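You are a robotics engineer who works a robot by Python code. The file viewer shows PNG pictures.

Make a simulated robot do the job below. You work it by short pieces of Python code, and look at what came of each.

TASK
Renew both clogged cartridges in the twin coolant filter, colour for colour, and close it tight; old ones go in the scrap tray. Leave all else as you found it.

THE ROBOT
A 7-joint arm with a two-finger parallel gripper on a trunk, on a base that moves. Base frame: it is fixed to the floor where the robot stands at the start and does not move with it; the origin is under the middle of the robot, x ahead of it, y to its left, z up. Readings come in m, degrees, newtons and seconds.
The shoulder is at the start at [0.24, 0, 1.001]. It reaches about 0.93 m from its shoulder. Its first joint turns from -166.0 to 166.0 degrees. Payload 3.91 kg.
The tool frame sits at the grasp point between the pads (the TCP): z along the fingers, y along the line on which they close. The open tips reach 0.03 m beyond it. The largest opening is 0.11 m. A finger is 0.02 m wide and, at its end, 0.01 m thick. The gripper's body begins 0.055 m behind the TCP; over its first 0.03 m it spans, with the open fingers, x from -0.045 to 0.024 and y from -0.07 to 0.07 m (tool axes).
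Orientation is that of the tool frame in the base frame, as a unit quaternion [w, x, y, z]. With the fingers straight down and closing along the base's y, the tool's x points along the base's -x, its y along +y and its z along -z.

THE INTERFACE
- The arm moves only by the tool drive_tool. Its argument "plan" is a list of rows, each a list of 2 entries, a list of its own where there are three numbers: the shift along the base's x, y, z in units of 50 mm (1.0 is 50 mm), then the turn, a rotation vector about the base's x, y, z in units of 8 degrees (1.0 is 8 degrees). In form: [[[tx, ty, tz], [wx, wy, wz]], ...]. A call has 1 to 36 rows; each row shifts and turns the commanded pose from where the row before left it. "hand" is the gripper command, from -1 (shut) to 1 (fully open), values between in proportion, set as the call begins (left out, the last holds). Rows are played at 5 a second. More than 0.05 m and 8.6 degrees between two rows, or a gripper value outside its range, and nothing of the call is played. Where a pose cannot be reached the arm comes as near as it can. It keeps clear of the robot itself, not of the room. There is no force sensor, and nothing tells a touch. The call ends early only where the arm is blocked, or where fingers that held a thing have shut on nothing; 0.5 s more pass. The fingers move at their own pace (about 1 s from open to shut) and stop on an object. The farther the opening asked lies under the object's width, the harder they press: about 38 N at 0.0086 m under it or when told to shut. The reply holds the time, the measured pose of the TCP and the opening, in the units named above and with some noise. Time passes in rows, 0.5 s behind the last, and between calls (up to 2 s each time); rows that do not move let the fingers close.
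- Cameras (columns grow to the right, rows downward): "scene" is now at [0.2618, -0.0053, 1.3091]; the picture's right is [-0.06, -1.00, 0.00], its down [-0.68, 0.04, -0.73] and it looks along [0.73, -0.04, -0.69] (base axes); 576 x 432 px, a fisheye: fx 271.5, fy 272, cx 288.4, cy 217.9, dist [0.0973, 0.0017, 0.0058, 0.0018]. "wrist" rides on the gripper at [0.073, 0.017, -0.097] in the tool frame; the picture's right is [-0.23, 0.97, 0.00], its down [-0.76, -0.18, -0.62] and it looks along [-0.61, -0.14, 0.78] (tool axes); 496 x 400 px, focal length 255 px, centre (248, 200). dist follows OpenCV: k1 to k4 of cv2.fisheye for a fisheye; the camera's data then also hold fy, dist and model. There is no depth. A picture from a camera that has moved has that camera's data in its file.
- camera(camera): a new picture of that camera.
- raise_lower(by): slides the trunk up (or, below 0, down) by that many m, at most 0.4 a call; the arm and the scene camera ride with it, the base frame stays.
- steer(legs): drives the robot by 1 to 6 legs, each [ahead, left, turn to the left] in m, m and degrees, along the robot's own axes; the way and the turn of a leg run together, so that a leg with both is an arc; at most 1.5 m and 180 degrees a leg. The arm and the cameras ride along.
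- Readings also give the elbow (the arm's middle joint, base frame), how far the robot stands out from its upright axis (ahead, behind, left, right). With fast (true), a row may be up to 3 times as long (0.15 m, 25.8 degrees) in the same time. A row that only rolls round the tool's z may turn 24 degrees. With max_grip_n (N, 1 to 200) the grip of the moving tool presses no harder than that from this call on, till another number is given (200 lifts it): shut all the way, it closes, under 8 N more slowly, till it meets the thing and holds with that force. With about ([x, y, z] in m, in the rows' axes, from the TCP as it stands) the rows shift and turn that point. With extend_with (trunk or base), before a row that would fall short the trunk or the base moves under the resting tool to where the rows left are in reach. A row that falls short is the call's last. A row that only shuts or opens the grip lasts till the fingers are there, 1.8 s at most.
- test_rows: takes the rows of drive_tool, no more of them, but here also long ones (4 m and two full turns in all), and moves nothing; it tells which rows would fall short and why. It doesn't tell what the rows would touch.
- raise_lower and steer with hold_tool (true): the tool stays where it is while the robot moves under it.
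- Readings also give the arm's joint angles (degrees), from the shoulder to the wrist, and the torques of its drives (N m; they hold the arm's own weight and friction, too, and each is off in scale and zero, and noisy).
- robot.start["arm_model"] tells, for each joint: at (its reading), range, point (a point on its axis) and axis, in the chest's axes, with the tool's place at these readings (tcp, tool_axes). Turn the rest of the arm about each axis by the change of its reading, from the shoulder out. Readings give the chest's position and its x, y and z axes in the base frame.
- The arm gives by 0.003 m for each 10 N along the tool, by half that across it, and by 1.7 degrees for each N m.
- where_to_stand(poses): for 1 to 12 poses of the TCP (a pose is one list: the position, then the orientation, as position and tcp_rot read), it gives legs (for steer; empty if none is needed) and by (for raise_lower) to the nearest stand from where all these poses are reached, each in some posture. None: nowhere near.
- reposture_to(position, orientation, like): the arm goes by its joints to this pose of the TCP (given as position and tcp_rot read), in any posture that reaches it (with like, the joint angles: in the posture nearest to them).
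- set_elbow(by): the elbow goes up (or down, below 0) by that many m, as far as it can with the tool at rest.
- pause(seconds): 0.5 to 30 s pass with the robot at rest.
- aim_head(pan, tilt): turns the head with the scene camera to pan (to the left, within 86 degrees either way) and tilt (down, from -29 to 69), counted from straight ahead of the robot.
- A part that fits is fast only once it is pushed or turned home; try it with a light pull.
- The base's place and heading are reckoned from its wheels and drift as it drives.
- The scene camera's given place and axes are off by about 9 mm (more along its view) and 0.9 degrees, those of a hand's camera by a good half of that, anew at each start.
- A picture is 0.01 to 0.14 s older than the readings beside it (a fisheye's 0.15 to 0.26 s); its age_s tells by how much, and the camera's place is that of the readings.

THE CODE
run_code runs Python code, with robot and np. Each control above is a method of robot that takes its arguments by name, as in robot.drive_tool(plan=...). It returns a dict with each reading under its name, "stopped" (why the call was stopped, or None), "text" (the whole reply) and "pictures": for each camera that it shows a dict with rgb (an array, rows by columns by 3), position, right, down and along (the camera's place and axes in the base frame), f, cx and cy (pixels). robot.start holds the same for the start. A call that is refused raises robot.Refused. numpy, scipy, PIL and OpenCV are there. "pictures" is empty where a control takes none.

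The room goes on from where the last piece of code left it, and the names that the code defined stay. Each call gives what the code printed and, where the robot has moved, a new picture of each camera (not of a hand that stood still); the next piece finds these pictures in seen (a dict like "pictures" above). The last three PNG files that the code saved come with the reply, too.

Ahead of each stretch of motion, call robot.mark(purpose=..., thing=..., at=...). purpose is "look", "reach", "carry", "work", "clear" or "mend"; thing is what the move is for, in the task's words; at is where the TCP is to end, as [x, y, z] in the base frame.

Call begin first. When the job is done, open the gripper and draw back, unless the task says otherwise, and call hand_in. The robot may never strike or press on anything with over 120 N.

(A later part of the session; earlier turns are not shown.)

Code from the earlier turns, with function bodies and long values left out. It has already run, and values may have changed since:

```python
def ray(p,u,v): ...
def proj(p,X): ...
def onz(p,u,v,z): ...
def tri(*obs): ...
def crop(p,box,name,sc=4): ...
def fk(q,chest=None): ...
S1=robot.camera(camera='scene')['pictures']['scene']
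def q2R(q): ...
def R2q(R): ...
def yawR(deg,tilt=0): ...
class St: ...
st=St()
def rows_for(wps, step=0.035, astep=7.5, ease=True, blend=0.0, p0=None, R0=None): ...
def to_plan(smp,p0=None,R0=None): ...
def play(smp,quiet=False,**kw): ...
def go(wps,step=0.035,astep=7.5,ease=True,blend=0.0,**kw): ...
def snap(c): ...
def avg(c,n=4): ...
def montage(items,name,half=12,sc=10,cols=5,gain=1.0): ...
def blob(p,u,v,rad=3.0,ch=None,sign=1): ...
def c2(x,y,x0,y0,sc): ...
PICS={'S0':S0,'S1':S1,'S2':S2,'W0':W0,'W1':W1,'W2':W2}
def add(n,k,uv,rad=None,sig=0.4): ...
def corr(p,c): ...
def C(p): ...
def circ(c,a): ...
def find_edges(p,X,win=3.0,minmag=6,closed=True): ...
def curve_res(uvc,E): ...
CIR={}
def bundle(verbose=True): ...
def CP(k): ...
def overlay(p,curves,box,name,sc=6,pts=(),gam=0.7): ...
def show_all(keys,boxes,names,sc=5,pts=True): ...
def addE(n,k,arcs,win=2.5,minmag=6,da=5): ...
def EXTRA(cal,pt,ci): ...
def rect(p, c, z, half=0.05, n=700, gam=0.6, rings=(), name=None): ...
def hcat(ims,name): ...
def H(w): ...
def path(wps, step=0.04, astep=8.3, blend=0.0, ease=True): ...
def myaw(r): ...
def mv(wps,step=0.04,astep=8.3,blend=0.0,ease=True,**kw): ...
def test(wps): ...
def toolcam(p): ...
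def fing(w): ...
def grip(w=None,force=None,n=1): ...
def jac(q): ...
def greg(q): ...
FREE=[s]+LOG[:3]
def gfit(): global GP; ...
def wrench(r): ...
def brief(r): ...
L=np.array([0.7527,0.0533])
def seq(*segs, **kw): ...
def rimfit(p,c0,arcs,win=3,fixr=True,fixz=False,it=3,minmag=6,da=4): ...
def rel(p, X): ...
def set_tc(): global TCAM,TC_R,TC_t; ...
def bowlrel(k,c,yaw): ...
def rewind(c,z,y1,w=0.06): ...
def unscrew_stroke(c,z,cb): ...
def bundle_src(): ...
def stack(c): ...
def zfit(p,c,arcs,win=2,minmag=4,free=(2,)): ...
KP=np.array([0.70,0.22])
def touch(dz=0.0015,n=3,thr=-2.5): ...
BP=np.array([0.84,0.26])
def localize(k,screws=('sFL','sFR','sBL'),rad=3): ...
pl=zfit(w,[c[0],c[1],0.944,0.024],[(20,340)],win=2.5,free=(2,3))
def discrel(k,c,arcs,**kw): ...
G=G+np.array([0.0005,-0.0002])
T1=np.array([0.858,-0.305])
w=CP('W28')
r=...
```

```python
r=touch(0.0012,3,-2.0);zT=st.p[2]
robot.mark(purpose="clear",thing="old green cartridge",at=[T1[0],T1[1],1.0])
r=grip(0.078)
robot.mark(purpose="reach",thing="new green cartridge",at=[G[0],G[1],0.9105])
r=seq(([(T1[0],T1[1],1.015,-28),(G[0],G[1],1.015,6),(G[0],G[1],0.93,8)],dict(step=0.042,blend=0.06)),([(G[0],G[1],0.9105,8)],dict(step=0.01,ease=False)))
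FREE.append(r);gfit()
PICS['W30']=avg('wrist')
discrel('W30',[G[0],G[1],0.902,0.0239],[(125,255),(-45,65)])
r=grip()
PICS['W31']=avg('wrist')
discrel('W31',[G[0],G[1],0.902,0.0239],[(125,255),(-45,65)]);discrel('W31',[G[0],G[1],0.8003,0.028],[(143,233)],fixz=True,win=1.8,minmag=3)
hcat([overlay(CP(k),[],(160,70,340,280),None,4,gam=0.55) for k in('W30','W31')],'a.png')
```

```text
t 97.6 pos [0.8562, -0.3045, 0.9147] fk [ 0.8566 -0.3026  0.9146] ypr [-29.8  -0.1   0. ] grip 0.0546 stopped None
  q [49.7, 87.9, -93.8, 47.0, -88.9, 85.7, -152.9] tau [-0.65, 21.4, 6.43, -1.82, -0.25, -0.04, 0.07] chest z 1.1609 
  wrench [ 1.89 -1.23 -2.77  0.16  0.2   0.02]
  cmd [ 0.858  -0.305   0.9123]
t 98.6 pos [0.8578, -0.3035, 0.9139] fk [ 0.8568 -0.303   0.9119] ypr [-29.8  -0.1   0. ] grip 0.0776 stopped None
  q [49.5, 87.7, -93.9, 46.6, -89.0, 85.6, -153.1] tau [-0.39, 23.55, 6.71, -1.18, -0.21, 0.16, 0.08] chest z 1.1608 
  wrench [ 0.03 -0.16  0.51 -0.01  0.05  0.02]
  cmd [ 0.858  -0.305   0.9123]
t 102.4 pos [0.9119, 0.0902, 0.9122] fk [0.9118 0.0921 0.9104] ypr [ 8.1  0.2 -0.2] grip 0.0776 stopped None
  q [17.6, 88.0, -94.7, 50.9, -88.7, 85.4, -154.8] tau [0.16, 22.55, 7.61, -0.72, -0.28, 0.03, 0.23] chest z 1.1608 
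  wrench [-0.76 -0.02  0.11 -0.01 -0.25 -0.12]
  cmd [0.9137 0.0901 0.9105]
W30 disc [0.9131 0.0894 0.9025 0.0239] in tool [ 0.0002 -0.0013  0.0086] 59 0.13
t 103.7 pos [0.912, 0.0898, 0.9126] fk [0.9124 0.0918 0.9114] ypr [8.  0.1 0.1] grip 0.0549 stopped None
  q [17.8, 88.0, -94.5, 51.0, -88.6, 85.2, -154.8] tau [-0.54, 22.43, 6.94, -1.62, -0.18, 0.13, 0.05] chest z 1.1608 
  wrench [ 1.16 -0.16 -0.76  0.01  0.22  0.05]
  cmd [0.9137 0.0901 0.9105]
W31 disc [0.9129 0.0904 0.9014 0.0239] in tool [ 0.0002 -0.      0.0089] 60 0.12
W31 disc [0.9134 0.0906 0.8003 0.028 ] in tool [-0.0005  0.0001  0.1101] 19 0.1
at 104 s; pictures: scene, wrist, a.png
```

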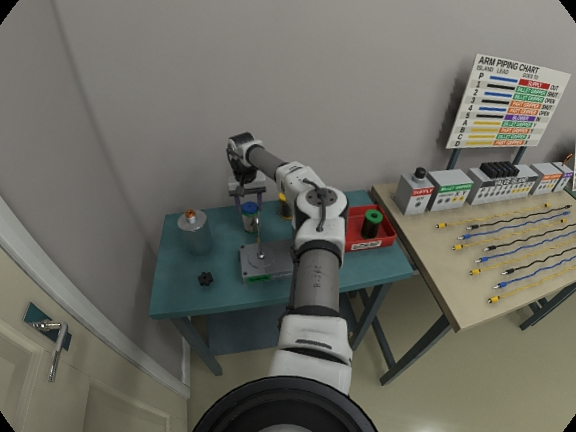

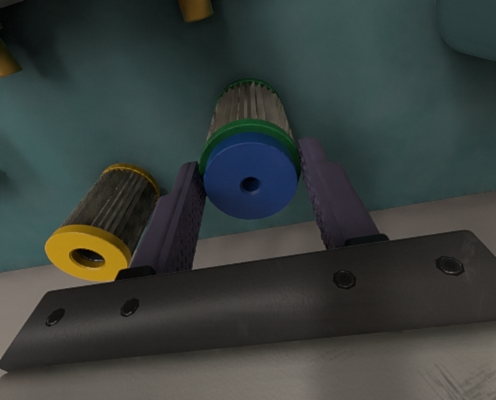

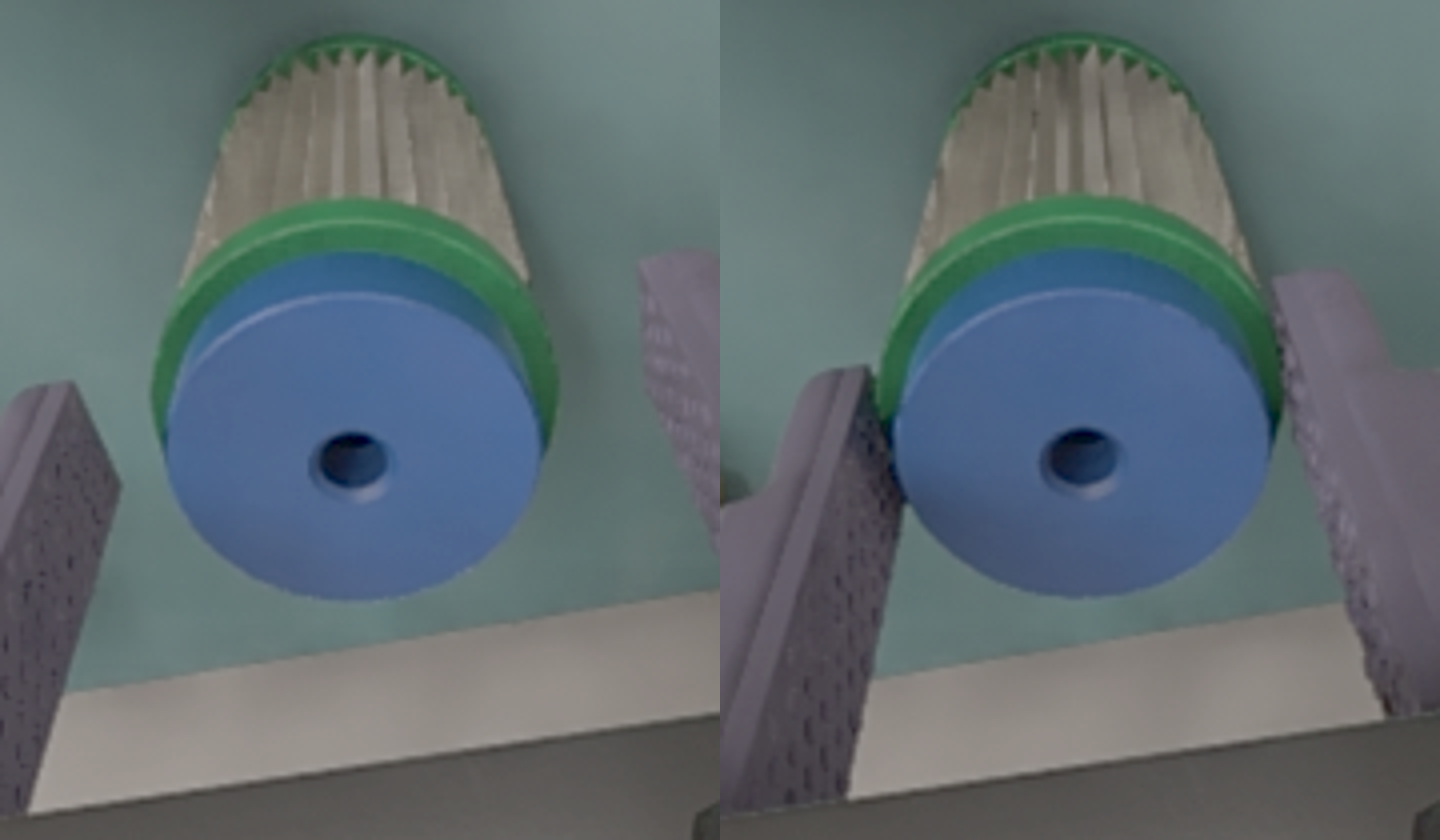

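```python
L=np.array([0.7526,0.0526])
robot.mark(purpose="carry",thing="new green cartridge onto the left stud",at=[L[0],L[1],0.955])
r=mv([(G[0],G[1],0.96,8),(G[0]-0.04,G[1]-0.01,1.135,8),(L[0],L[1],1.135,8)],step=0.028,blend=0.07)
PICS['W32']=avg('wrist');PICS['S32']=avg('scene')
discrel('W32',[L[0],L[1],1.135-0.0088,0.0239],[(125,255),(-45,65)]);discrel('W32',[L[0],L[1],1.025,0.028],[(143,233)],fixz=True,win=1.8,minmag=3)
w=localize('W32');print('stud axis in tool',rel(w,[*CIR['bL'][:2],1.005]),rel(w,[*CIR['bL'][:2],0.845]))
hcat([overlay(CP('W32'),[],(100,0,340,280),None,3,gam=0.55),overlay(CP('S32'),[],(220,150,320,290),None,6)],'a.png')
```

```text
t 106.9 pos [0.7517, 0.053, 1.1366] fk [0.7508 0.0538 1.1359] ypr [8.  0.1 0.1] grip 0.0549 stopped None
  q [43.2, 105.9, -78.2, 93.6, -73.1, 100.3, -134.4] tau [-0.77, 16.03, 9.4, -3.61, -0.09, 0.16, 0.03] chest z 1.1608 
  wrench [ 1.46  0.17  1.31 -0.01  0.34  0.07]
  cmd [0.7526 0.0526 1.135 ]
W32 disc [0.7511 0.0533 1.1268 0.0239] in tool [0.0001 0.0001 0.0089] 58 0.11
W32 disc [0.7518 0.0534 1.025  0.028 ] in tool [-0.0008 -0.      0.1107] 21 0.07
W32 pose fix [ 0.0001 -0.0001  0.0004 -0.0004  0.0004  0.0005] res [ 0.1 -0.1  0.5 -0.1 -0.6  0.2]
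stud axis in tool [-0.001   0.0001  0.1304] [-0.0013 -0.0002  0.2904]
at 107 s; pictures: scene, wrist, a.png
```

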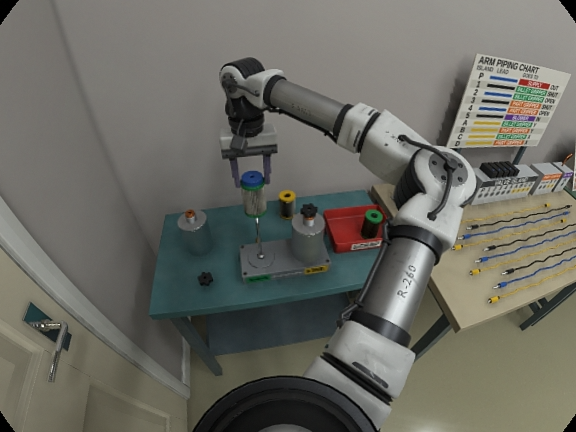

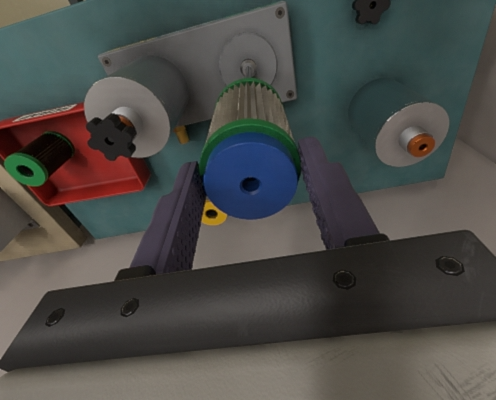

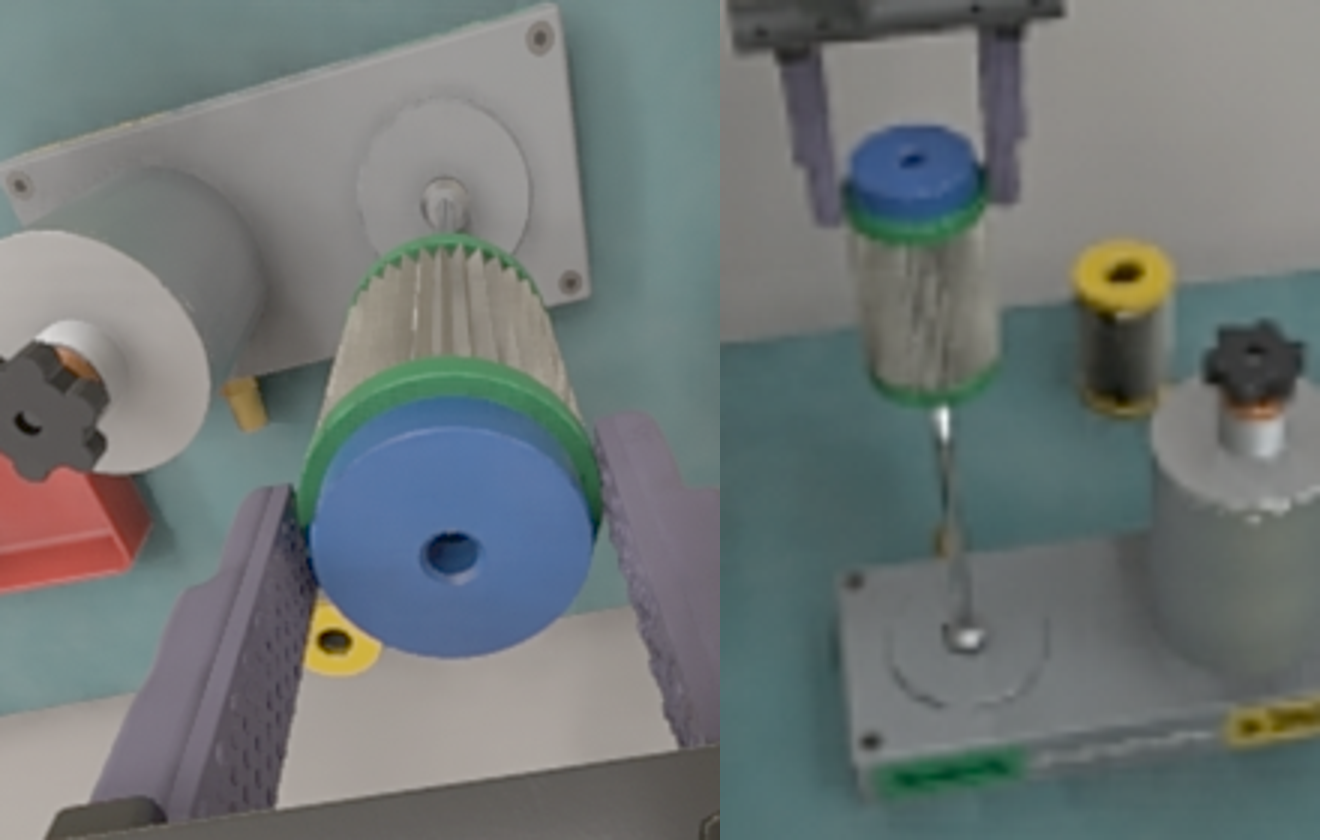

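```python
r=seq(([(L[0]+.0003,L[1],1.033,8)],dict(step=0.028)),([(L[0]+.0002,L[1],1.005,8)],dict(step=0.007,ease=False)))
PICS['W33']=avg('wrist')
cc,t=discrel('W33',[L[0],L[1],1.005-0.0088,0.0239],[(125,255),(-45,65)])
if abs(t[2]-0.0089)<0.001 and wrench(r)[2]>-2:
    r=seq(([(L[0],L[1],0.972,8)],dict(step=0.017,ease=False)),([(L[0],L[1],0.9545,8)],dict(step=0.006,ease=False)))
PICS['W34']=avg('wrist')
hcat([overlay(CP(k),[],(160,70,340,280),None,4,gam=0.55) for k in('W33','W34')],'a.png')
```

```text
t 109.2 pos [0.7522, 0.0521, 1.0039] fk [0.7523 0.054  1.004 ] ypr [8.  0.2 0.1] grip 0.0549 stopped None
  q [44.2, 96.4, -88.4, 99.7, -83.2, 90.6, -132.5] tau [-0.38, 17.21, 10.14, -1.61, -0.24, 0.05, 0.13] chest z 1.1608 
  wrench [-0.23  0.24  1.57 -0.05 -0.11 -0.02]
  cmd [0.7528 0.0526 1.005 ]
W33 disc [0.7525 0.0536 0.9942 0.0239] in tool [0.0009 0.0002 0.009 ] 60 0.12
t 110.6 pos [0.7508, 0.0532, 0.9566] fk [0.7515 0.0538 0.9558] ypr [8.  0.1 0.1] grip 0.0549 stopped None
  q [44.2, 93.1, -92.6, 100.4, -87.3, 87.0, -132.0] tau [-0.66, 16.97, 9.45, -1.31, -0.1, -0.05, 0.06] chest z 1.1609 
  wrench [0.63 0.53 0.04 0.03 0.09 0.04]
  cmd [0.7526 0.0526 0.9545]
at 111 s; pictures: scene, wrist, a.png
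```

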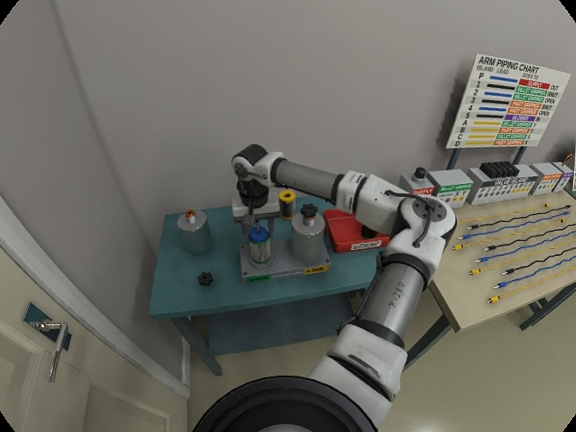

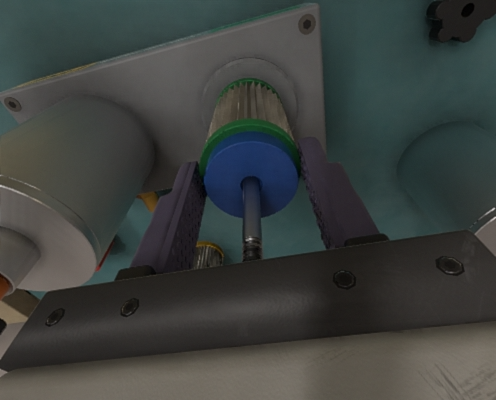

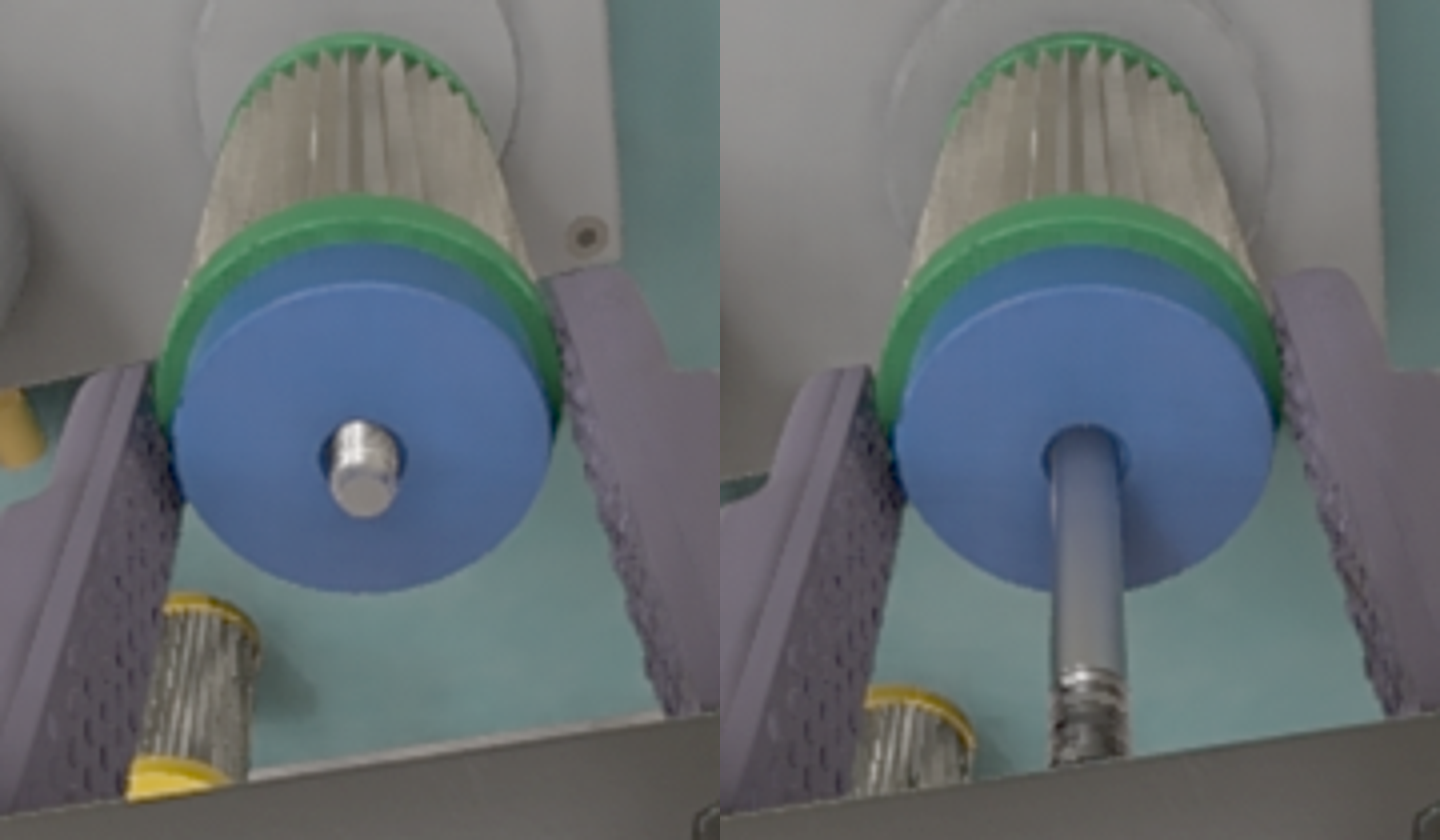

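```python
r=touch(0.0013,2,-2.5)
L=np.array([0.7523,0.0526])
robot.mark(purpose="clear",thing="new green cartridge",at=[L[0],L[1],1.06])
r=grip(0.074)
PICS['W35']=avg('wrist');w=localize('W35',('sFL','sFR'));print('plate top',rimfit(w,pl[0],[(125,255),(-45,-5),(25,65)]))
w=localize('W22',('sFL',));print('plate top before',rimfit(w,pl[0],[(120,290),(-40,0),(50,90)]))
BP2=np.array([0.8398,0.2602])
robot.mark(purpose="reach",thing="left filter bowl",at=[BP2[0],BP2[1],0.954])
r=seq(([(L[0],L[1],1.06,10),(BP2[0],BP2[1],1.05,25),(BP2[0],BP2[1],0.975,25)],dict(step=0.04,blend=0.045)),([(BP2[0],BP2[1],0.954,25)],dict(step=0.011,ease=False)))
FREE.append(r);gfit()
PICS['W36']=avg('wrist');bowlrel('W36',[*BP,0.9205,0.0449],25)
hcat([overlay(CP(k),[],(160,60,340,280),None,4,gam=0.55) for k in('W35','W36')],'a.png')
```

```text
t 111.0 pos [0.7508, 0.0531, 0.9566] fk [0.7512 0.0534 0.9553] ypr [8.  0.1 0.1] grip 0.0549 stopped None
  q [44.3, 93.0, -92.6, 100.4, -87.3, 86.9, -132.0] tau [-0.88, 14.59, 8.29, -1.33, -0.22, -0.15, 0.01] chest z 1.161 
  wrench [ 1.45  0.94 -4.46  0.02  0.11  0.09]
  cmd [0.7526 0.0526 0.9532]
t 112.0 pos [0.7513, 0.0537, 0.955] fk [0.7512 0.0546 0.9531] ypr [8.  0.1 0.1] grip 0.0737 stopped None
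  q [44.2, 92.9, -92.8, 100.5, -87.5, 86.7, -131.9] tau [-0.3, 16.0, 9.75, -0.62, -0.17, 0.02, 0.06] chest z 1.1608 
  wrench [-1.06  0.21 -0.16  0.04 -0.22  0.05]
  cmd [0.7526 0.0526 0.9532]
W35 pose fix [ 0.0008 -0.0006 -0.0003  0.0012  0.0028 -0.0013] res [ 0.1 -0.5  0.2  0.4]
plate top (array([0.7512, 0.0538, 0.9468, 0.0239]), 51, 0.10756431631335733)
W22 pose fix [-0.0001 -0.0002 -0.0001  0.0003 -0.0002 -0.0002] res [-0.  -0.1]
plate top before (array([0.7519, 0.0535, 0.9463, 0.0239]), 63, 0.13811427077825494)
t 115.3 pos [0.8403, 0.2614, 0.957] fk [0.8394 0.2627 0.9554] ypr [24.7 -0.1 -0. ] grip 0.0737 stopped None
  q [7.1, 92.1, -93.6, 61.6, -86.5, 87.9, -150.5] tau [-0.73, 21.14, 8.05, -1.6, -0.2, 0.0, 0.04] chest z 1.1609 
  wrench [ 1.12  0.71 -0.93 -0.06  0.13  0.06]
  cmd [0.8398 0.2602 0.954 ]
W36 bowl [0.8398 0.2612 0.9201 0.0449] in tool [ 0.0017 -0.0001  0.0352] 42 0.14
at 115 s; pictures: scene, wrist, a.png
```

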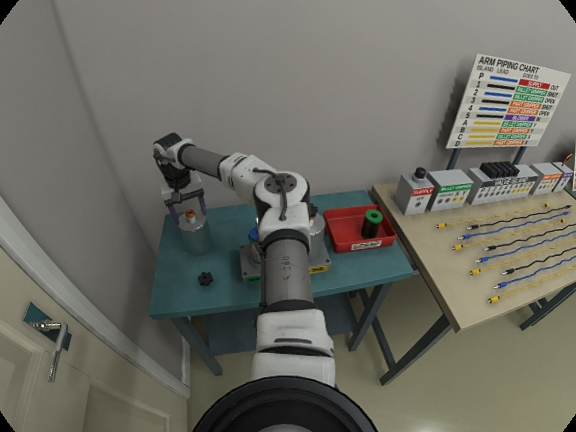

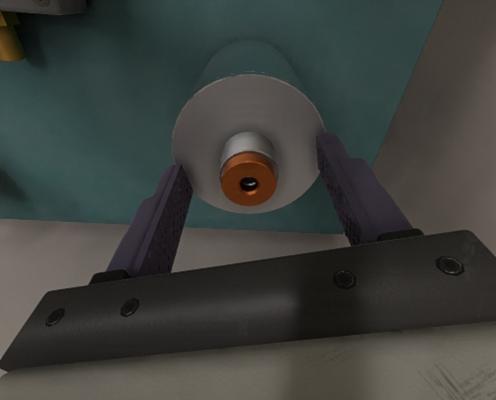

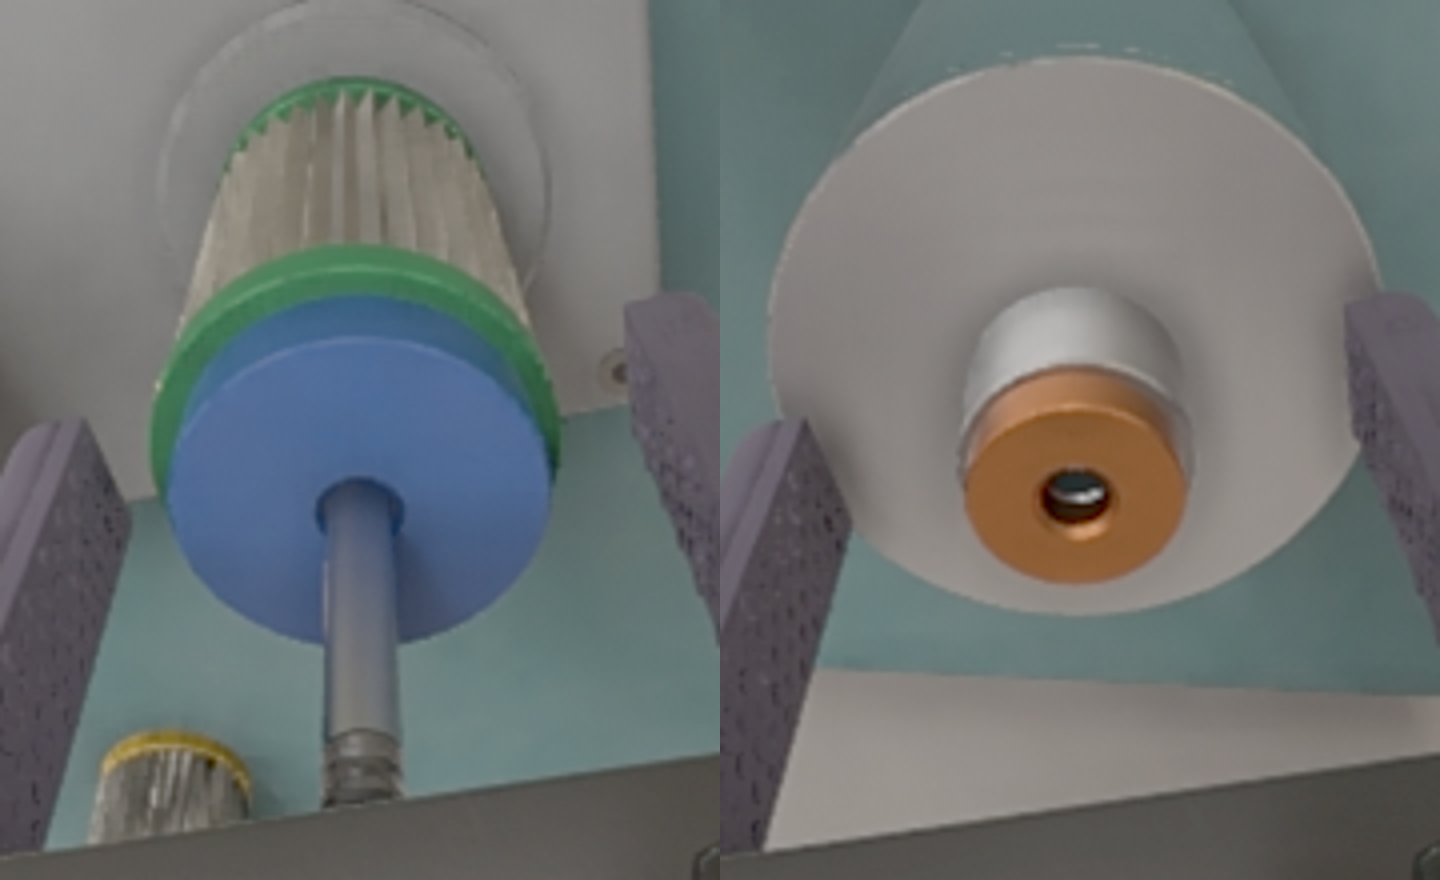

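```python
r=play([(st.p+[-0.0013,-0.0006,-0.0018],st.R)]*2,hand=-1.0)
if r['grip_width']>0.033: r=grip()
PICS['W37']=avg('wrist');bowlrel('W37',[*BP,0.9205,0.0449],25)
assert 0.028<r['grip_width']<0.033
robot.mark(purpose="carry",thing="left filter bowl with its washer back onto the stud",at=[L[0],L[1],0.9935])
r=mv([(st.p[0],st.p[1],1.18,25),(L[0],L[1],1.18,25)],step=0.028,blend=0.10)
PICS['W38']=avg('wrist');PICS['S38']=avg('scene')
for k in ('W18','W38'):
    bowlrel(k,[*L,1.1465,0.0449],25)
    w=localize(k,('sFL','sFR'));print('stud axis in tool',rel(w,[*CIR['bL'][:2],1.005]),rel(w,[*CIR['bL'][:2],0.845]))
hcat([overlay(CP(k),[],(160,0,340,230),None,4,gam=0.55) for k in('W18','W38')],'a.png')
```

```text
t 116.3 pos [0.8381, 0.2608, 0.9554] fk [0.8382 0.2614 0.9535] ypr [24.8 -0.1 -0. ] grip 0.0292 stopped None
  q [7.5, 92.0, -93.7, 62.3, -86.6, 87.7, -150.2] tau [-0.63, 21.33, 8.25, -1.61, -0.08, -0.01, 0.03] chest z 1.1608 
  wrench [ 0.89  0.51 -0.3   0.03  0.17  0.07]
  cmd [0.8385 0.2596 0.9522]
W37 bowl [0.8396 0.2603 0.9191 0.0449] in tool [-0.0001  0.0001  0.0338] 52 0.12
t 120.3 pos [0.7511, 0.054, 1.18] fk [0.7514 0.0551 1.1804] ypr [24.8 -0.1 -0. ] grip 0.0292 stopped None
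  q [41.6, 107.8, -74.1, 89.6, -71.8, 105.2, -152.0] tau [0.39, 17.28, 9.8, -3.19, -0.04, 0.26, 0.13] chest z 1.1608 
  wrench [-1.42 -1.09  2.79  0.16 -0.06 -0.03]
  cmd [0.7523 0.0526 1.18  ]
W18 bowl [0.7522 0.0553 1.1461 0.0449] in tool [0.0006 0.0001 0.0336] 52 0.12
W18 pose fix [-0.0005 -0.0001 -0.0002  0.0008 -0.0025 -0.0001] res [-0.1  0.3 -0.2 -0.4]
stud axis in tool [ 0.0002 -0.0009  0.1747] [-0.0003 -0.0013  0.3347]
W38 bowl [0.7531 0.0538 1.1483 0.0449] in tool [-0.      0.      0.0337] 52 0.12
W38 pose fix [ 0.     -0.0005  0.0004  0.0006  0.0001  0.0012] res [-0.8  0.1  0.8 -0.4]
stud axis in tool [0.0006 0.0002 0.1763] [0.0007 0.0001 0.3363]
at 120 s; pictures: scene, wrist, a.png
```

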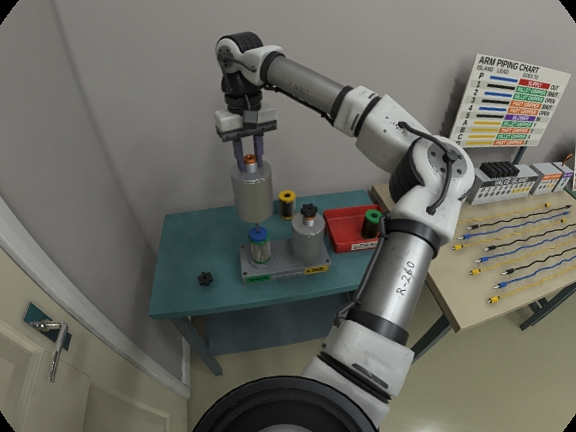

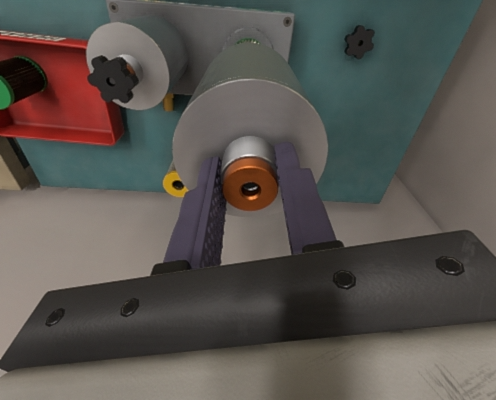

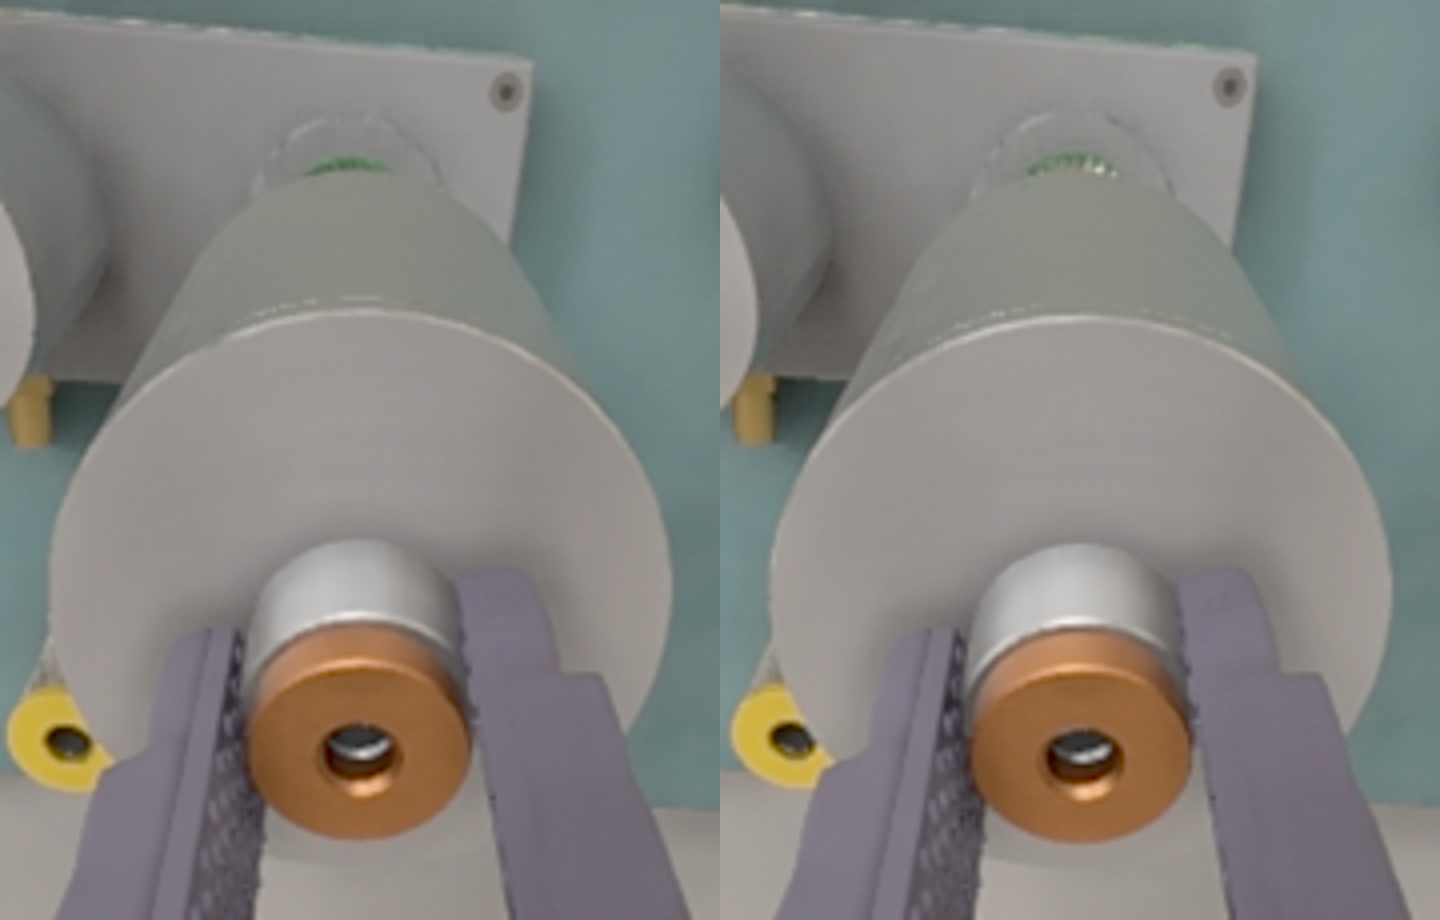

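```python
L2=L+[-0.0004,0]
r=seq(([(*L2,1.05,25)],dict(step=0.028)),([(*L2,1.034,25)],dict(step=0.006,ease=False)))
assert wrench(r)[2]>-3
r=mv([(*L2,1.001,25)],step=0.007,ease=False)
PICS['W39']=avg('wrist')
assert wrench(r)[2]>-3
r=mv([(*L2,0.9915,25)],step=0.004,ease=False)
PICS['W40']=avg('wrist')
hcat([overlay(CP(k),[],(160,20,340,250),None,4,gam=0.55) for k in('W17','W40')],'a.png')
```

```text
t 122.6 pos [0.7521, 0.0543, 1.0359] fk [0.7509 0.0546 1.0351] ypr [24.8  0.   0. ] grip 0.0292 stopped None
  q [44.1, 97.0, -84.4, 99.4, -82.3, 94.4, -149.0] tau [0.42, 17.46, 11.2, -2.33, -0.22, 0.04, 0.12] chest z 1.1608 
  wrench [ 0.2  -1.02  4.09  0.21 -0.02 -0.02]
  cmd [0.7519 0.0526 1.034 ]
t 123.9 pos [0.7518, 0.0529, 1.0017] fk [0.7516 0.0539 1.0014] ypr [24.8  0.   0. ] grip 0.0292 stopped None
  q [44.3, 94.7, -87.3, 100.2, -85.0, 91.9, -148.8] tau [-0.69, 18.7, 12.06, -1.76, -0.15, 0.2, 0.07] chest z 1.1607 
  wrench [ 0.14  0.27  6.78 -0.11  0.09  0.03]
  cmd [0.7519 0.0526 1.001 ]
t 124.8 pos [0.7508, 0.0533, 0.9944] fk [0.7511 0.0537 0.9939] ypr [24.8  0.   0. ] grip 0.0292 stopped None
  q [44.4, 94.1, -87.9, 100.4, -85.7, 91.3, -148.8] tau [-0.5, 15.96, 10.19, -1.44, -0.11, -0.08, 0.07] chest z 1.1609 
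  wrench [0.32 0.43 0.61 0.11 0.02 0.03]
  cmd [0.7519 0.0526 0.9915]
at 125 s; pictures: scene, wrist, a.png
```

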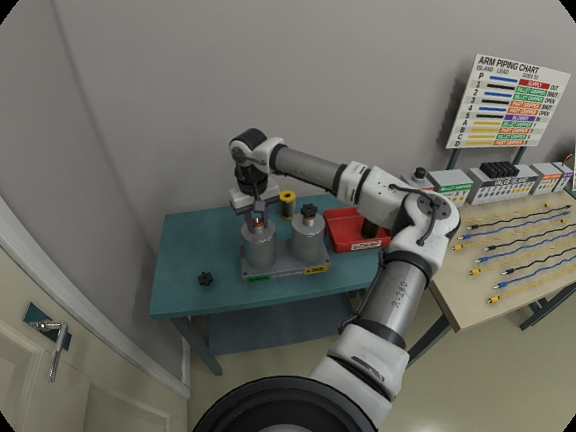

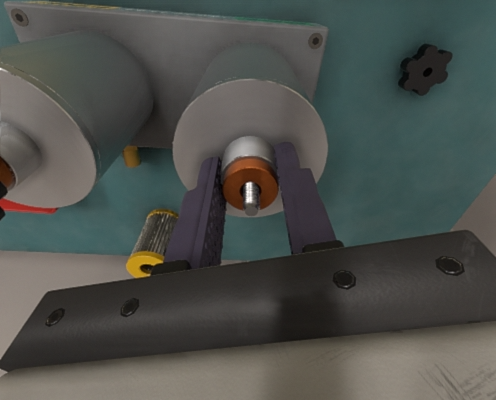

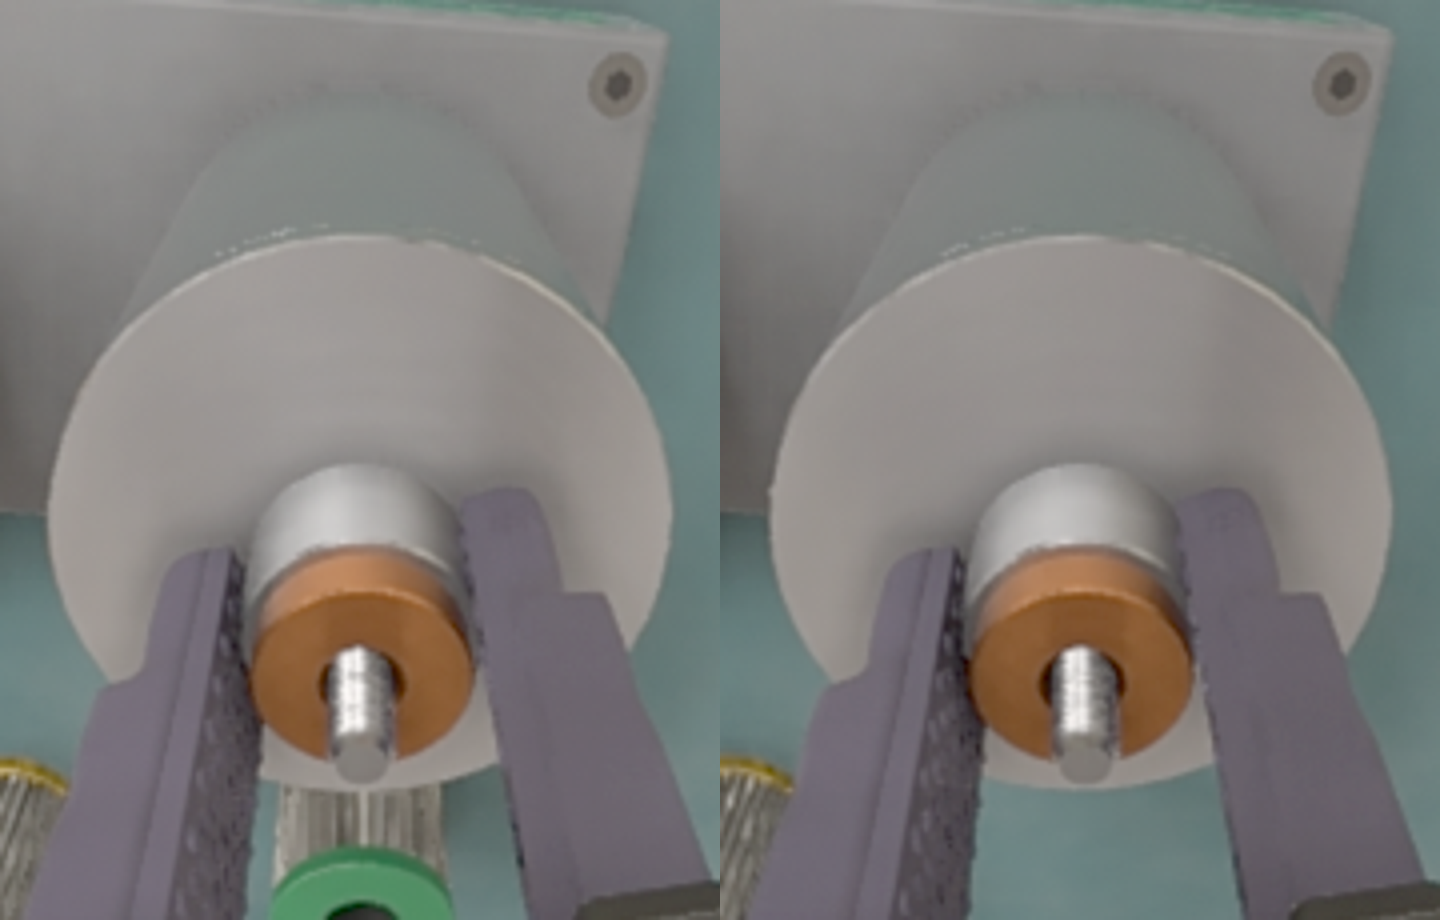

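```python
robot.mark(purpose="clear",thing="left filter bowl",at=[L[0],L[1],1.06])
r=grip(0.06)
PICS['W41']=avg('wrist');bowlrel('W41',CIR['bL'],25)
KP2=KP+[-0.0005,-0.0006]
robot.mark(purpose="reach",thing="left star knob",at=[KP2[0],KP2[1],0.833])
r=seq(([(*L2,1.065,25),(*KP2,1.04,25),(*KP2,0.85,25)],dict(step=0.042,blend=0.06)),([(*KP2,0.833,25)],dict(step=0.009,ease=False)))
FREE.append(r);gfit()
PICS['W42']=avg('wrist')
def hole(k,uv=(250,180)):
    u,v=blob(PICS[k],*uv,13);o,d=ray(TCAM,u,v);X=o+d*(0.0142-o[2])/d[2];print(k,'hole px %.2f %.2f'%(u,v),'tool xy if z=14.2',X[:2]);return X
for k in ('W5','W7','W8','W13','W14','W15','W42'): hole(k)
hcat([overlay(CP(k),[],(170,80,340,270),None,4,gam=0.55) for k in('W14','W42')],'a.png')
```

```text
t 125.8 pos [0.7518, 0.0529, 0.9918] fk [0.7515 0.0532 0.9925] ypr [24.8 -0.1  0.1] grip 0.0604 stopped None
  q [44.5, 94.0, -88.0, 100.4, -85.8, 91.1, -148.8] tau [-0.56, 16.74, 9.35, -1.81, -0.18, 0.22, -0.02] chest z 1.1608 
  wrench [ 0.99 -0.19  0.19 -0.06  0.23  0.12]
  cmd [0.7519 0.0526 0.9915]
W41 bowl [0.7528 0.0529 0.9606 0.0449] in tool [0.0001 0.     0.0317] 45 0.22
t 129.1 pos [0.6971, 0.2201, 0.8343] fk [0.6964 0.2218 0.8333] ypr [24.8 -0.1  0.1] grip 0.0604 stopped None
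  q [23.8, 84.2, -102.9, 98.9, -97.9, 78.2, -128.4] tau [-0.5, 16.75, 9.11, -0.69, -0.2, 0.08, 0.09] chest z 1.1607 
  wrench [ 1.61  0.52 -0.65 -0.1   0.25  0.01]
  cmd [0.6995 0.2194 0.833 ]
W5 hole px 249.90 182.09 tool xy if z=14.2 [-0.0018 -0.0004]
W7 hole px 249.49 181.41 tool xy if z=14.2 [-0.0014 -0.0005]
W8 hole px 249.89 181.08 tool xy if z=14.2 [-0.0012 -0.0003]
W13 hole px 249.22 179.78 tool xy if z=14.2 [-0.0003 -0.0004]
W14 hole px 249.59 179.97 tool xy if z=14.2 [-0.0005 -0.0003]
W15 hole px 249.50 182.68 tool xy if z=14.2 [-0.0022 -0.0007]
W42 hole px 246.23 181.81 tool xy if z=14.2 [-0.0012 -0.0023]
at 129 s; pictures: scene, wrist, a.png
```

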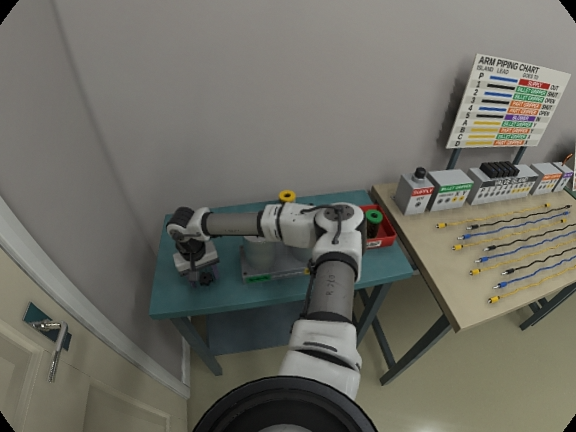

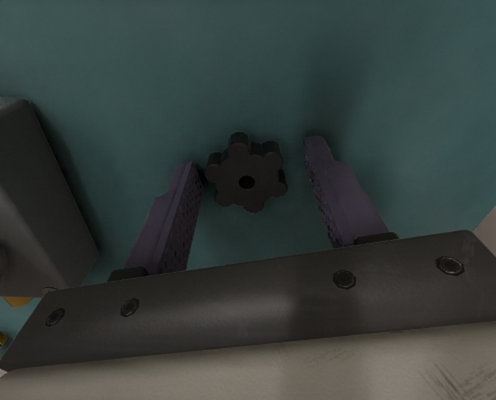

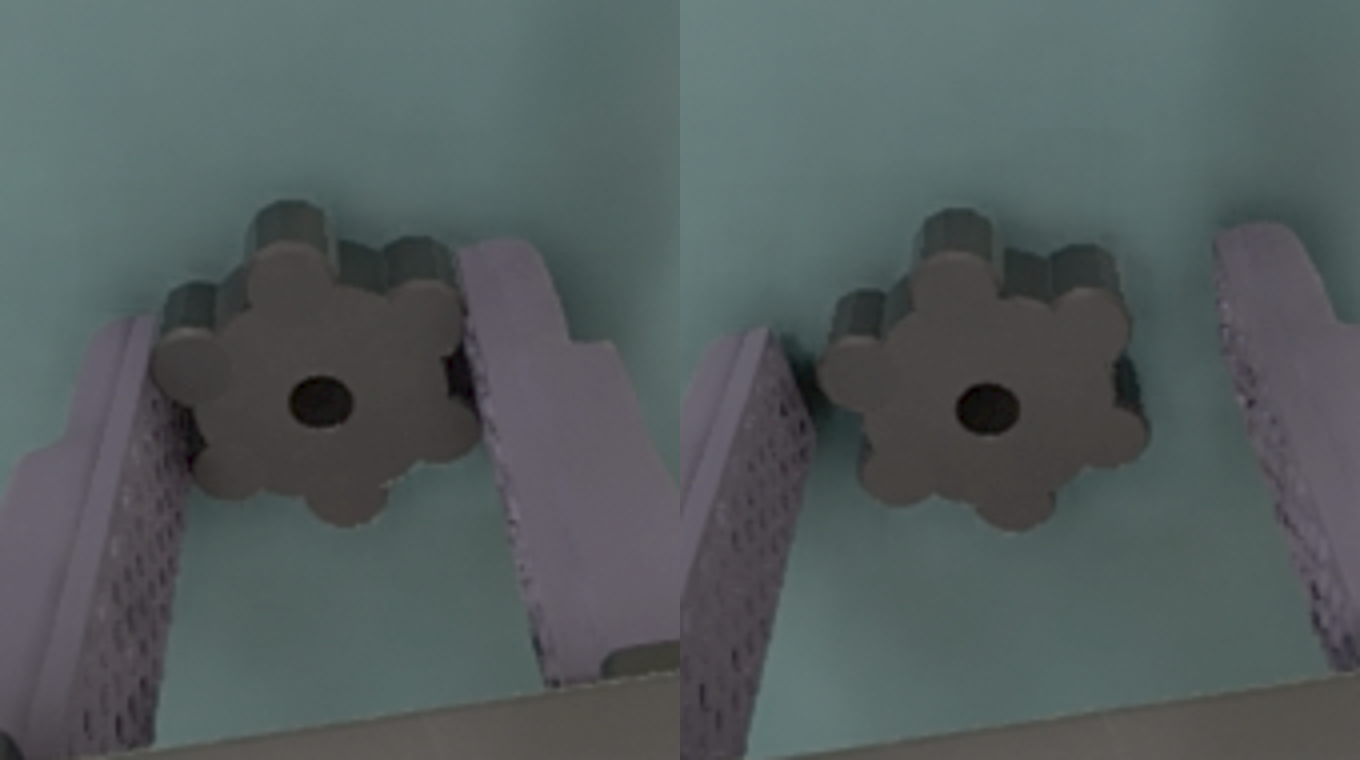

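```python
def nudge_grip(dtool,dz=0.0):
    d=st.R.apply([dtool[0],dtool[1],0]);d[2]=dz
    r=play([(st.p+d,st.R)]*2,hand=-1.0)
    return r
r=nudge_grip((-0.0007,-0.002))
assert abs(r['grip_width']-0.0403)<0.0015
PICS['W43']=avg('wrist');hole('W43')
robot.mark(purpose="carry",thing="left star knob back onto the stud",at=[L[0],L[1],1.027])
r=seq(([(*st.p[:2],1.075,28),(*L2,1.075,38),(*L2,1.046,38)],dict(step=0.04,blend=0.07)))
FREE.append(r);gfit()
PICS['W44']=avg('wrist');hole('W44');bowlrel('W44',CIR['bL'],38)
hcat([overlay(CP(k),[],(170,60,340,250),None,4,gam=0.55) for k in('W12','W44')],'a.png')
```

```text
t 130.4 pos [0.6999, 0.2184, 0.8341] fk [0.6991 0.2197 0.8338] ypr [24.8 -0.1  0.1] grip 0.0404 stopped None
  q [24.0, 84.3, -102.9, 98.7, -97.9, 78.1, -128.8] tau [-0.34, 16.42, 9.15, -0.48, -0.16, 0.04, 0.1] chest z 1.1607 
  wrench [ 0.85  0.24 -0.65  0.    0.15 -0.  ]
  cmd [0.701  0.2179 0.833 ]
W43 hole px 249.51 180.04 tool xy if z=14.2 [-0.0005 -0.0003]
t 133.4 pos [0.7519, 0.0549, 1.0485] fk [0.7513 0.0551 1.0492] ypr [38.1  0.   0. ] grip 0.0404 stopped None
  q [43.8, 96.8, -82.7, 98.9, -82.1, 96.0, -162.0] tau [-0.44, 17.11, 9.48, -1.77, -0.27, 0.09, 0.08] chest z 1.1641 
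  wrench [-0.05  0.14  0.53 -0.08 -0.08  0.02]
  cmd [0.7519 0.0526 1.046 ]
W44 hole px 249.58 179.95 tool xy if z=14.2 [-0.0005 -0.0003]
W44 bowl [0.7527 0.0521 0.9602 0.0449] in tool [ 0.0013 -0.002   0.0873] 53 0.22
at 133 s; pictures: scene, wrist, a.png
```

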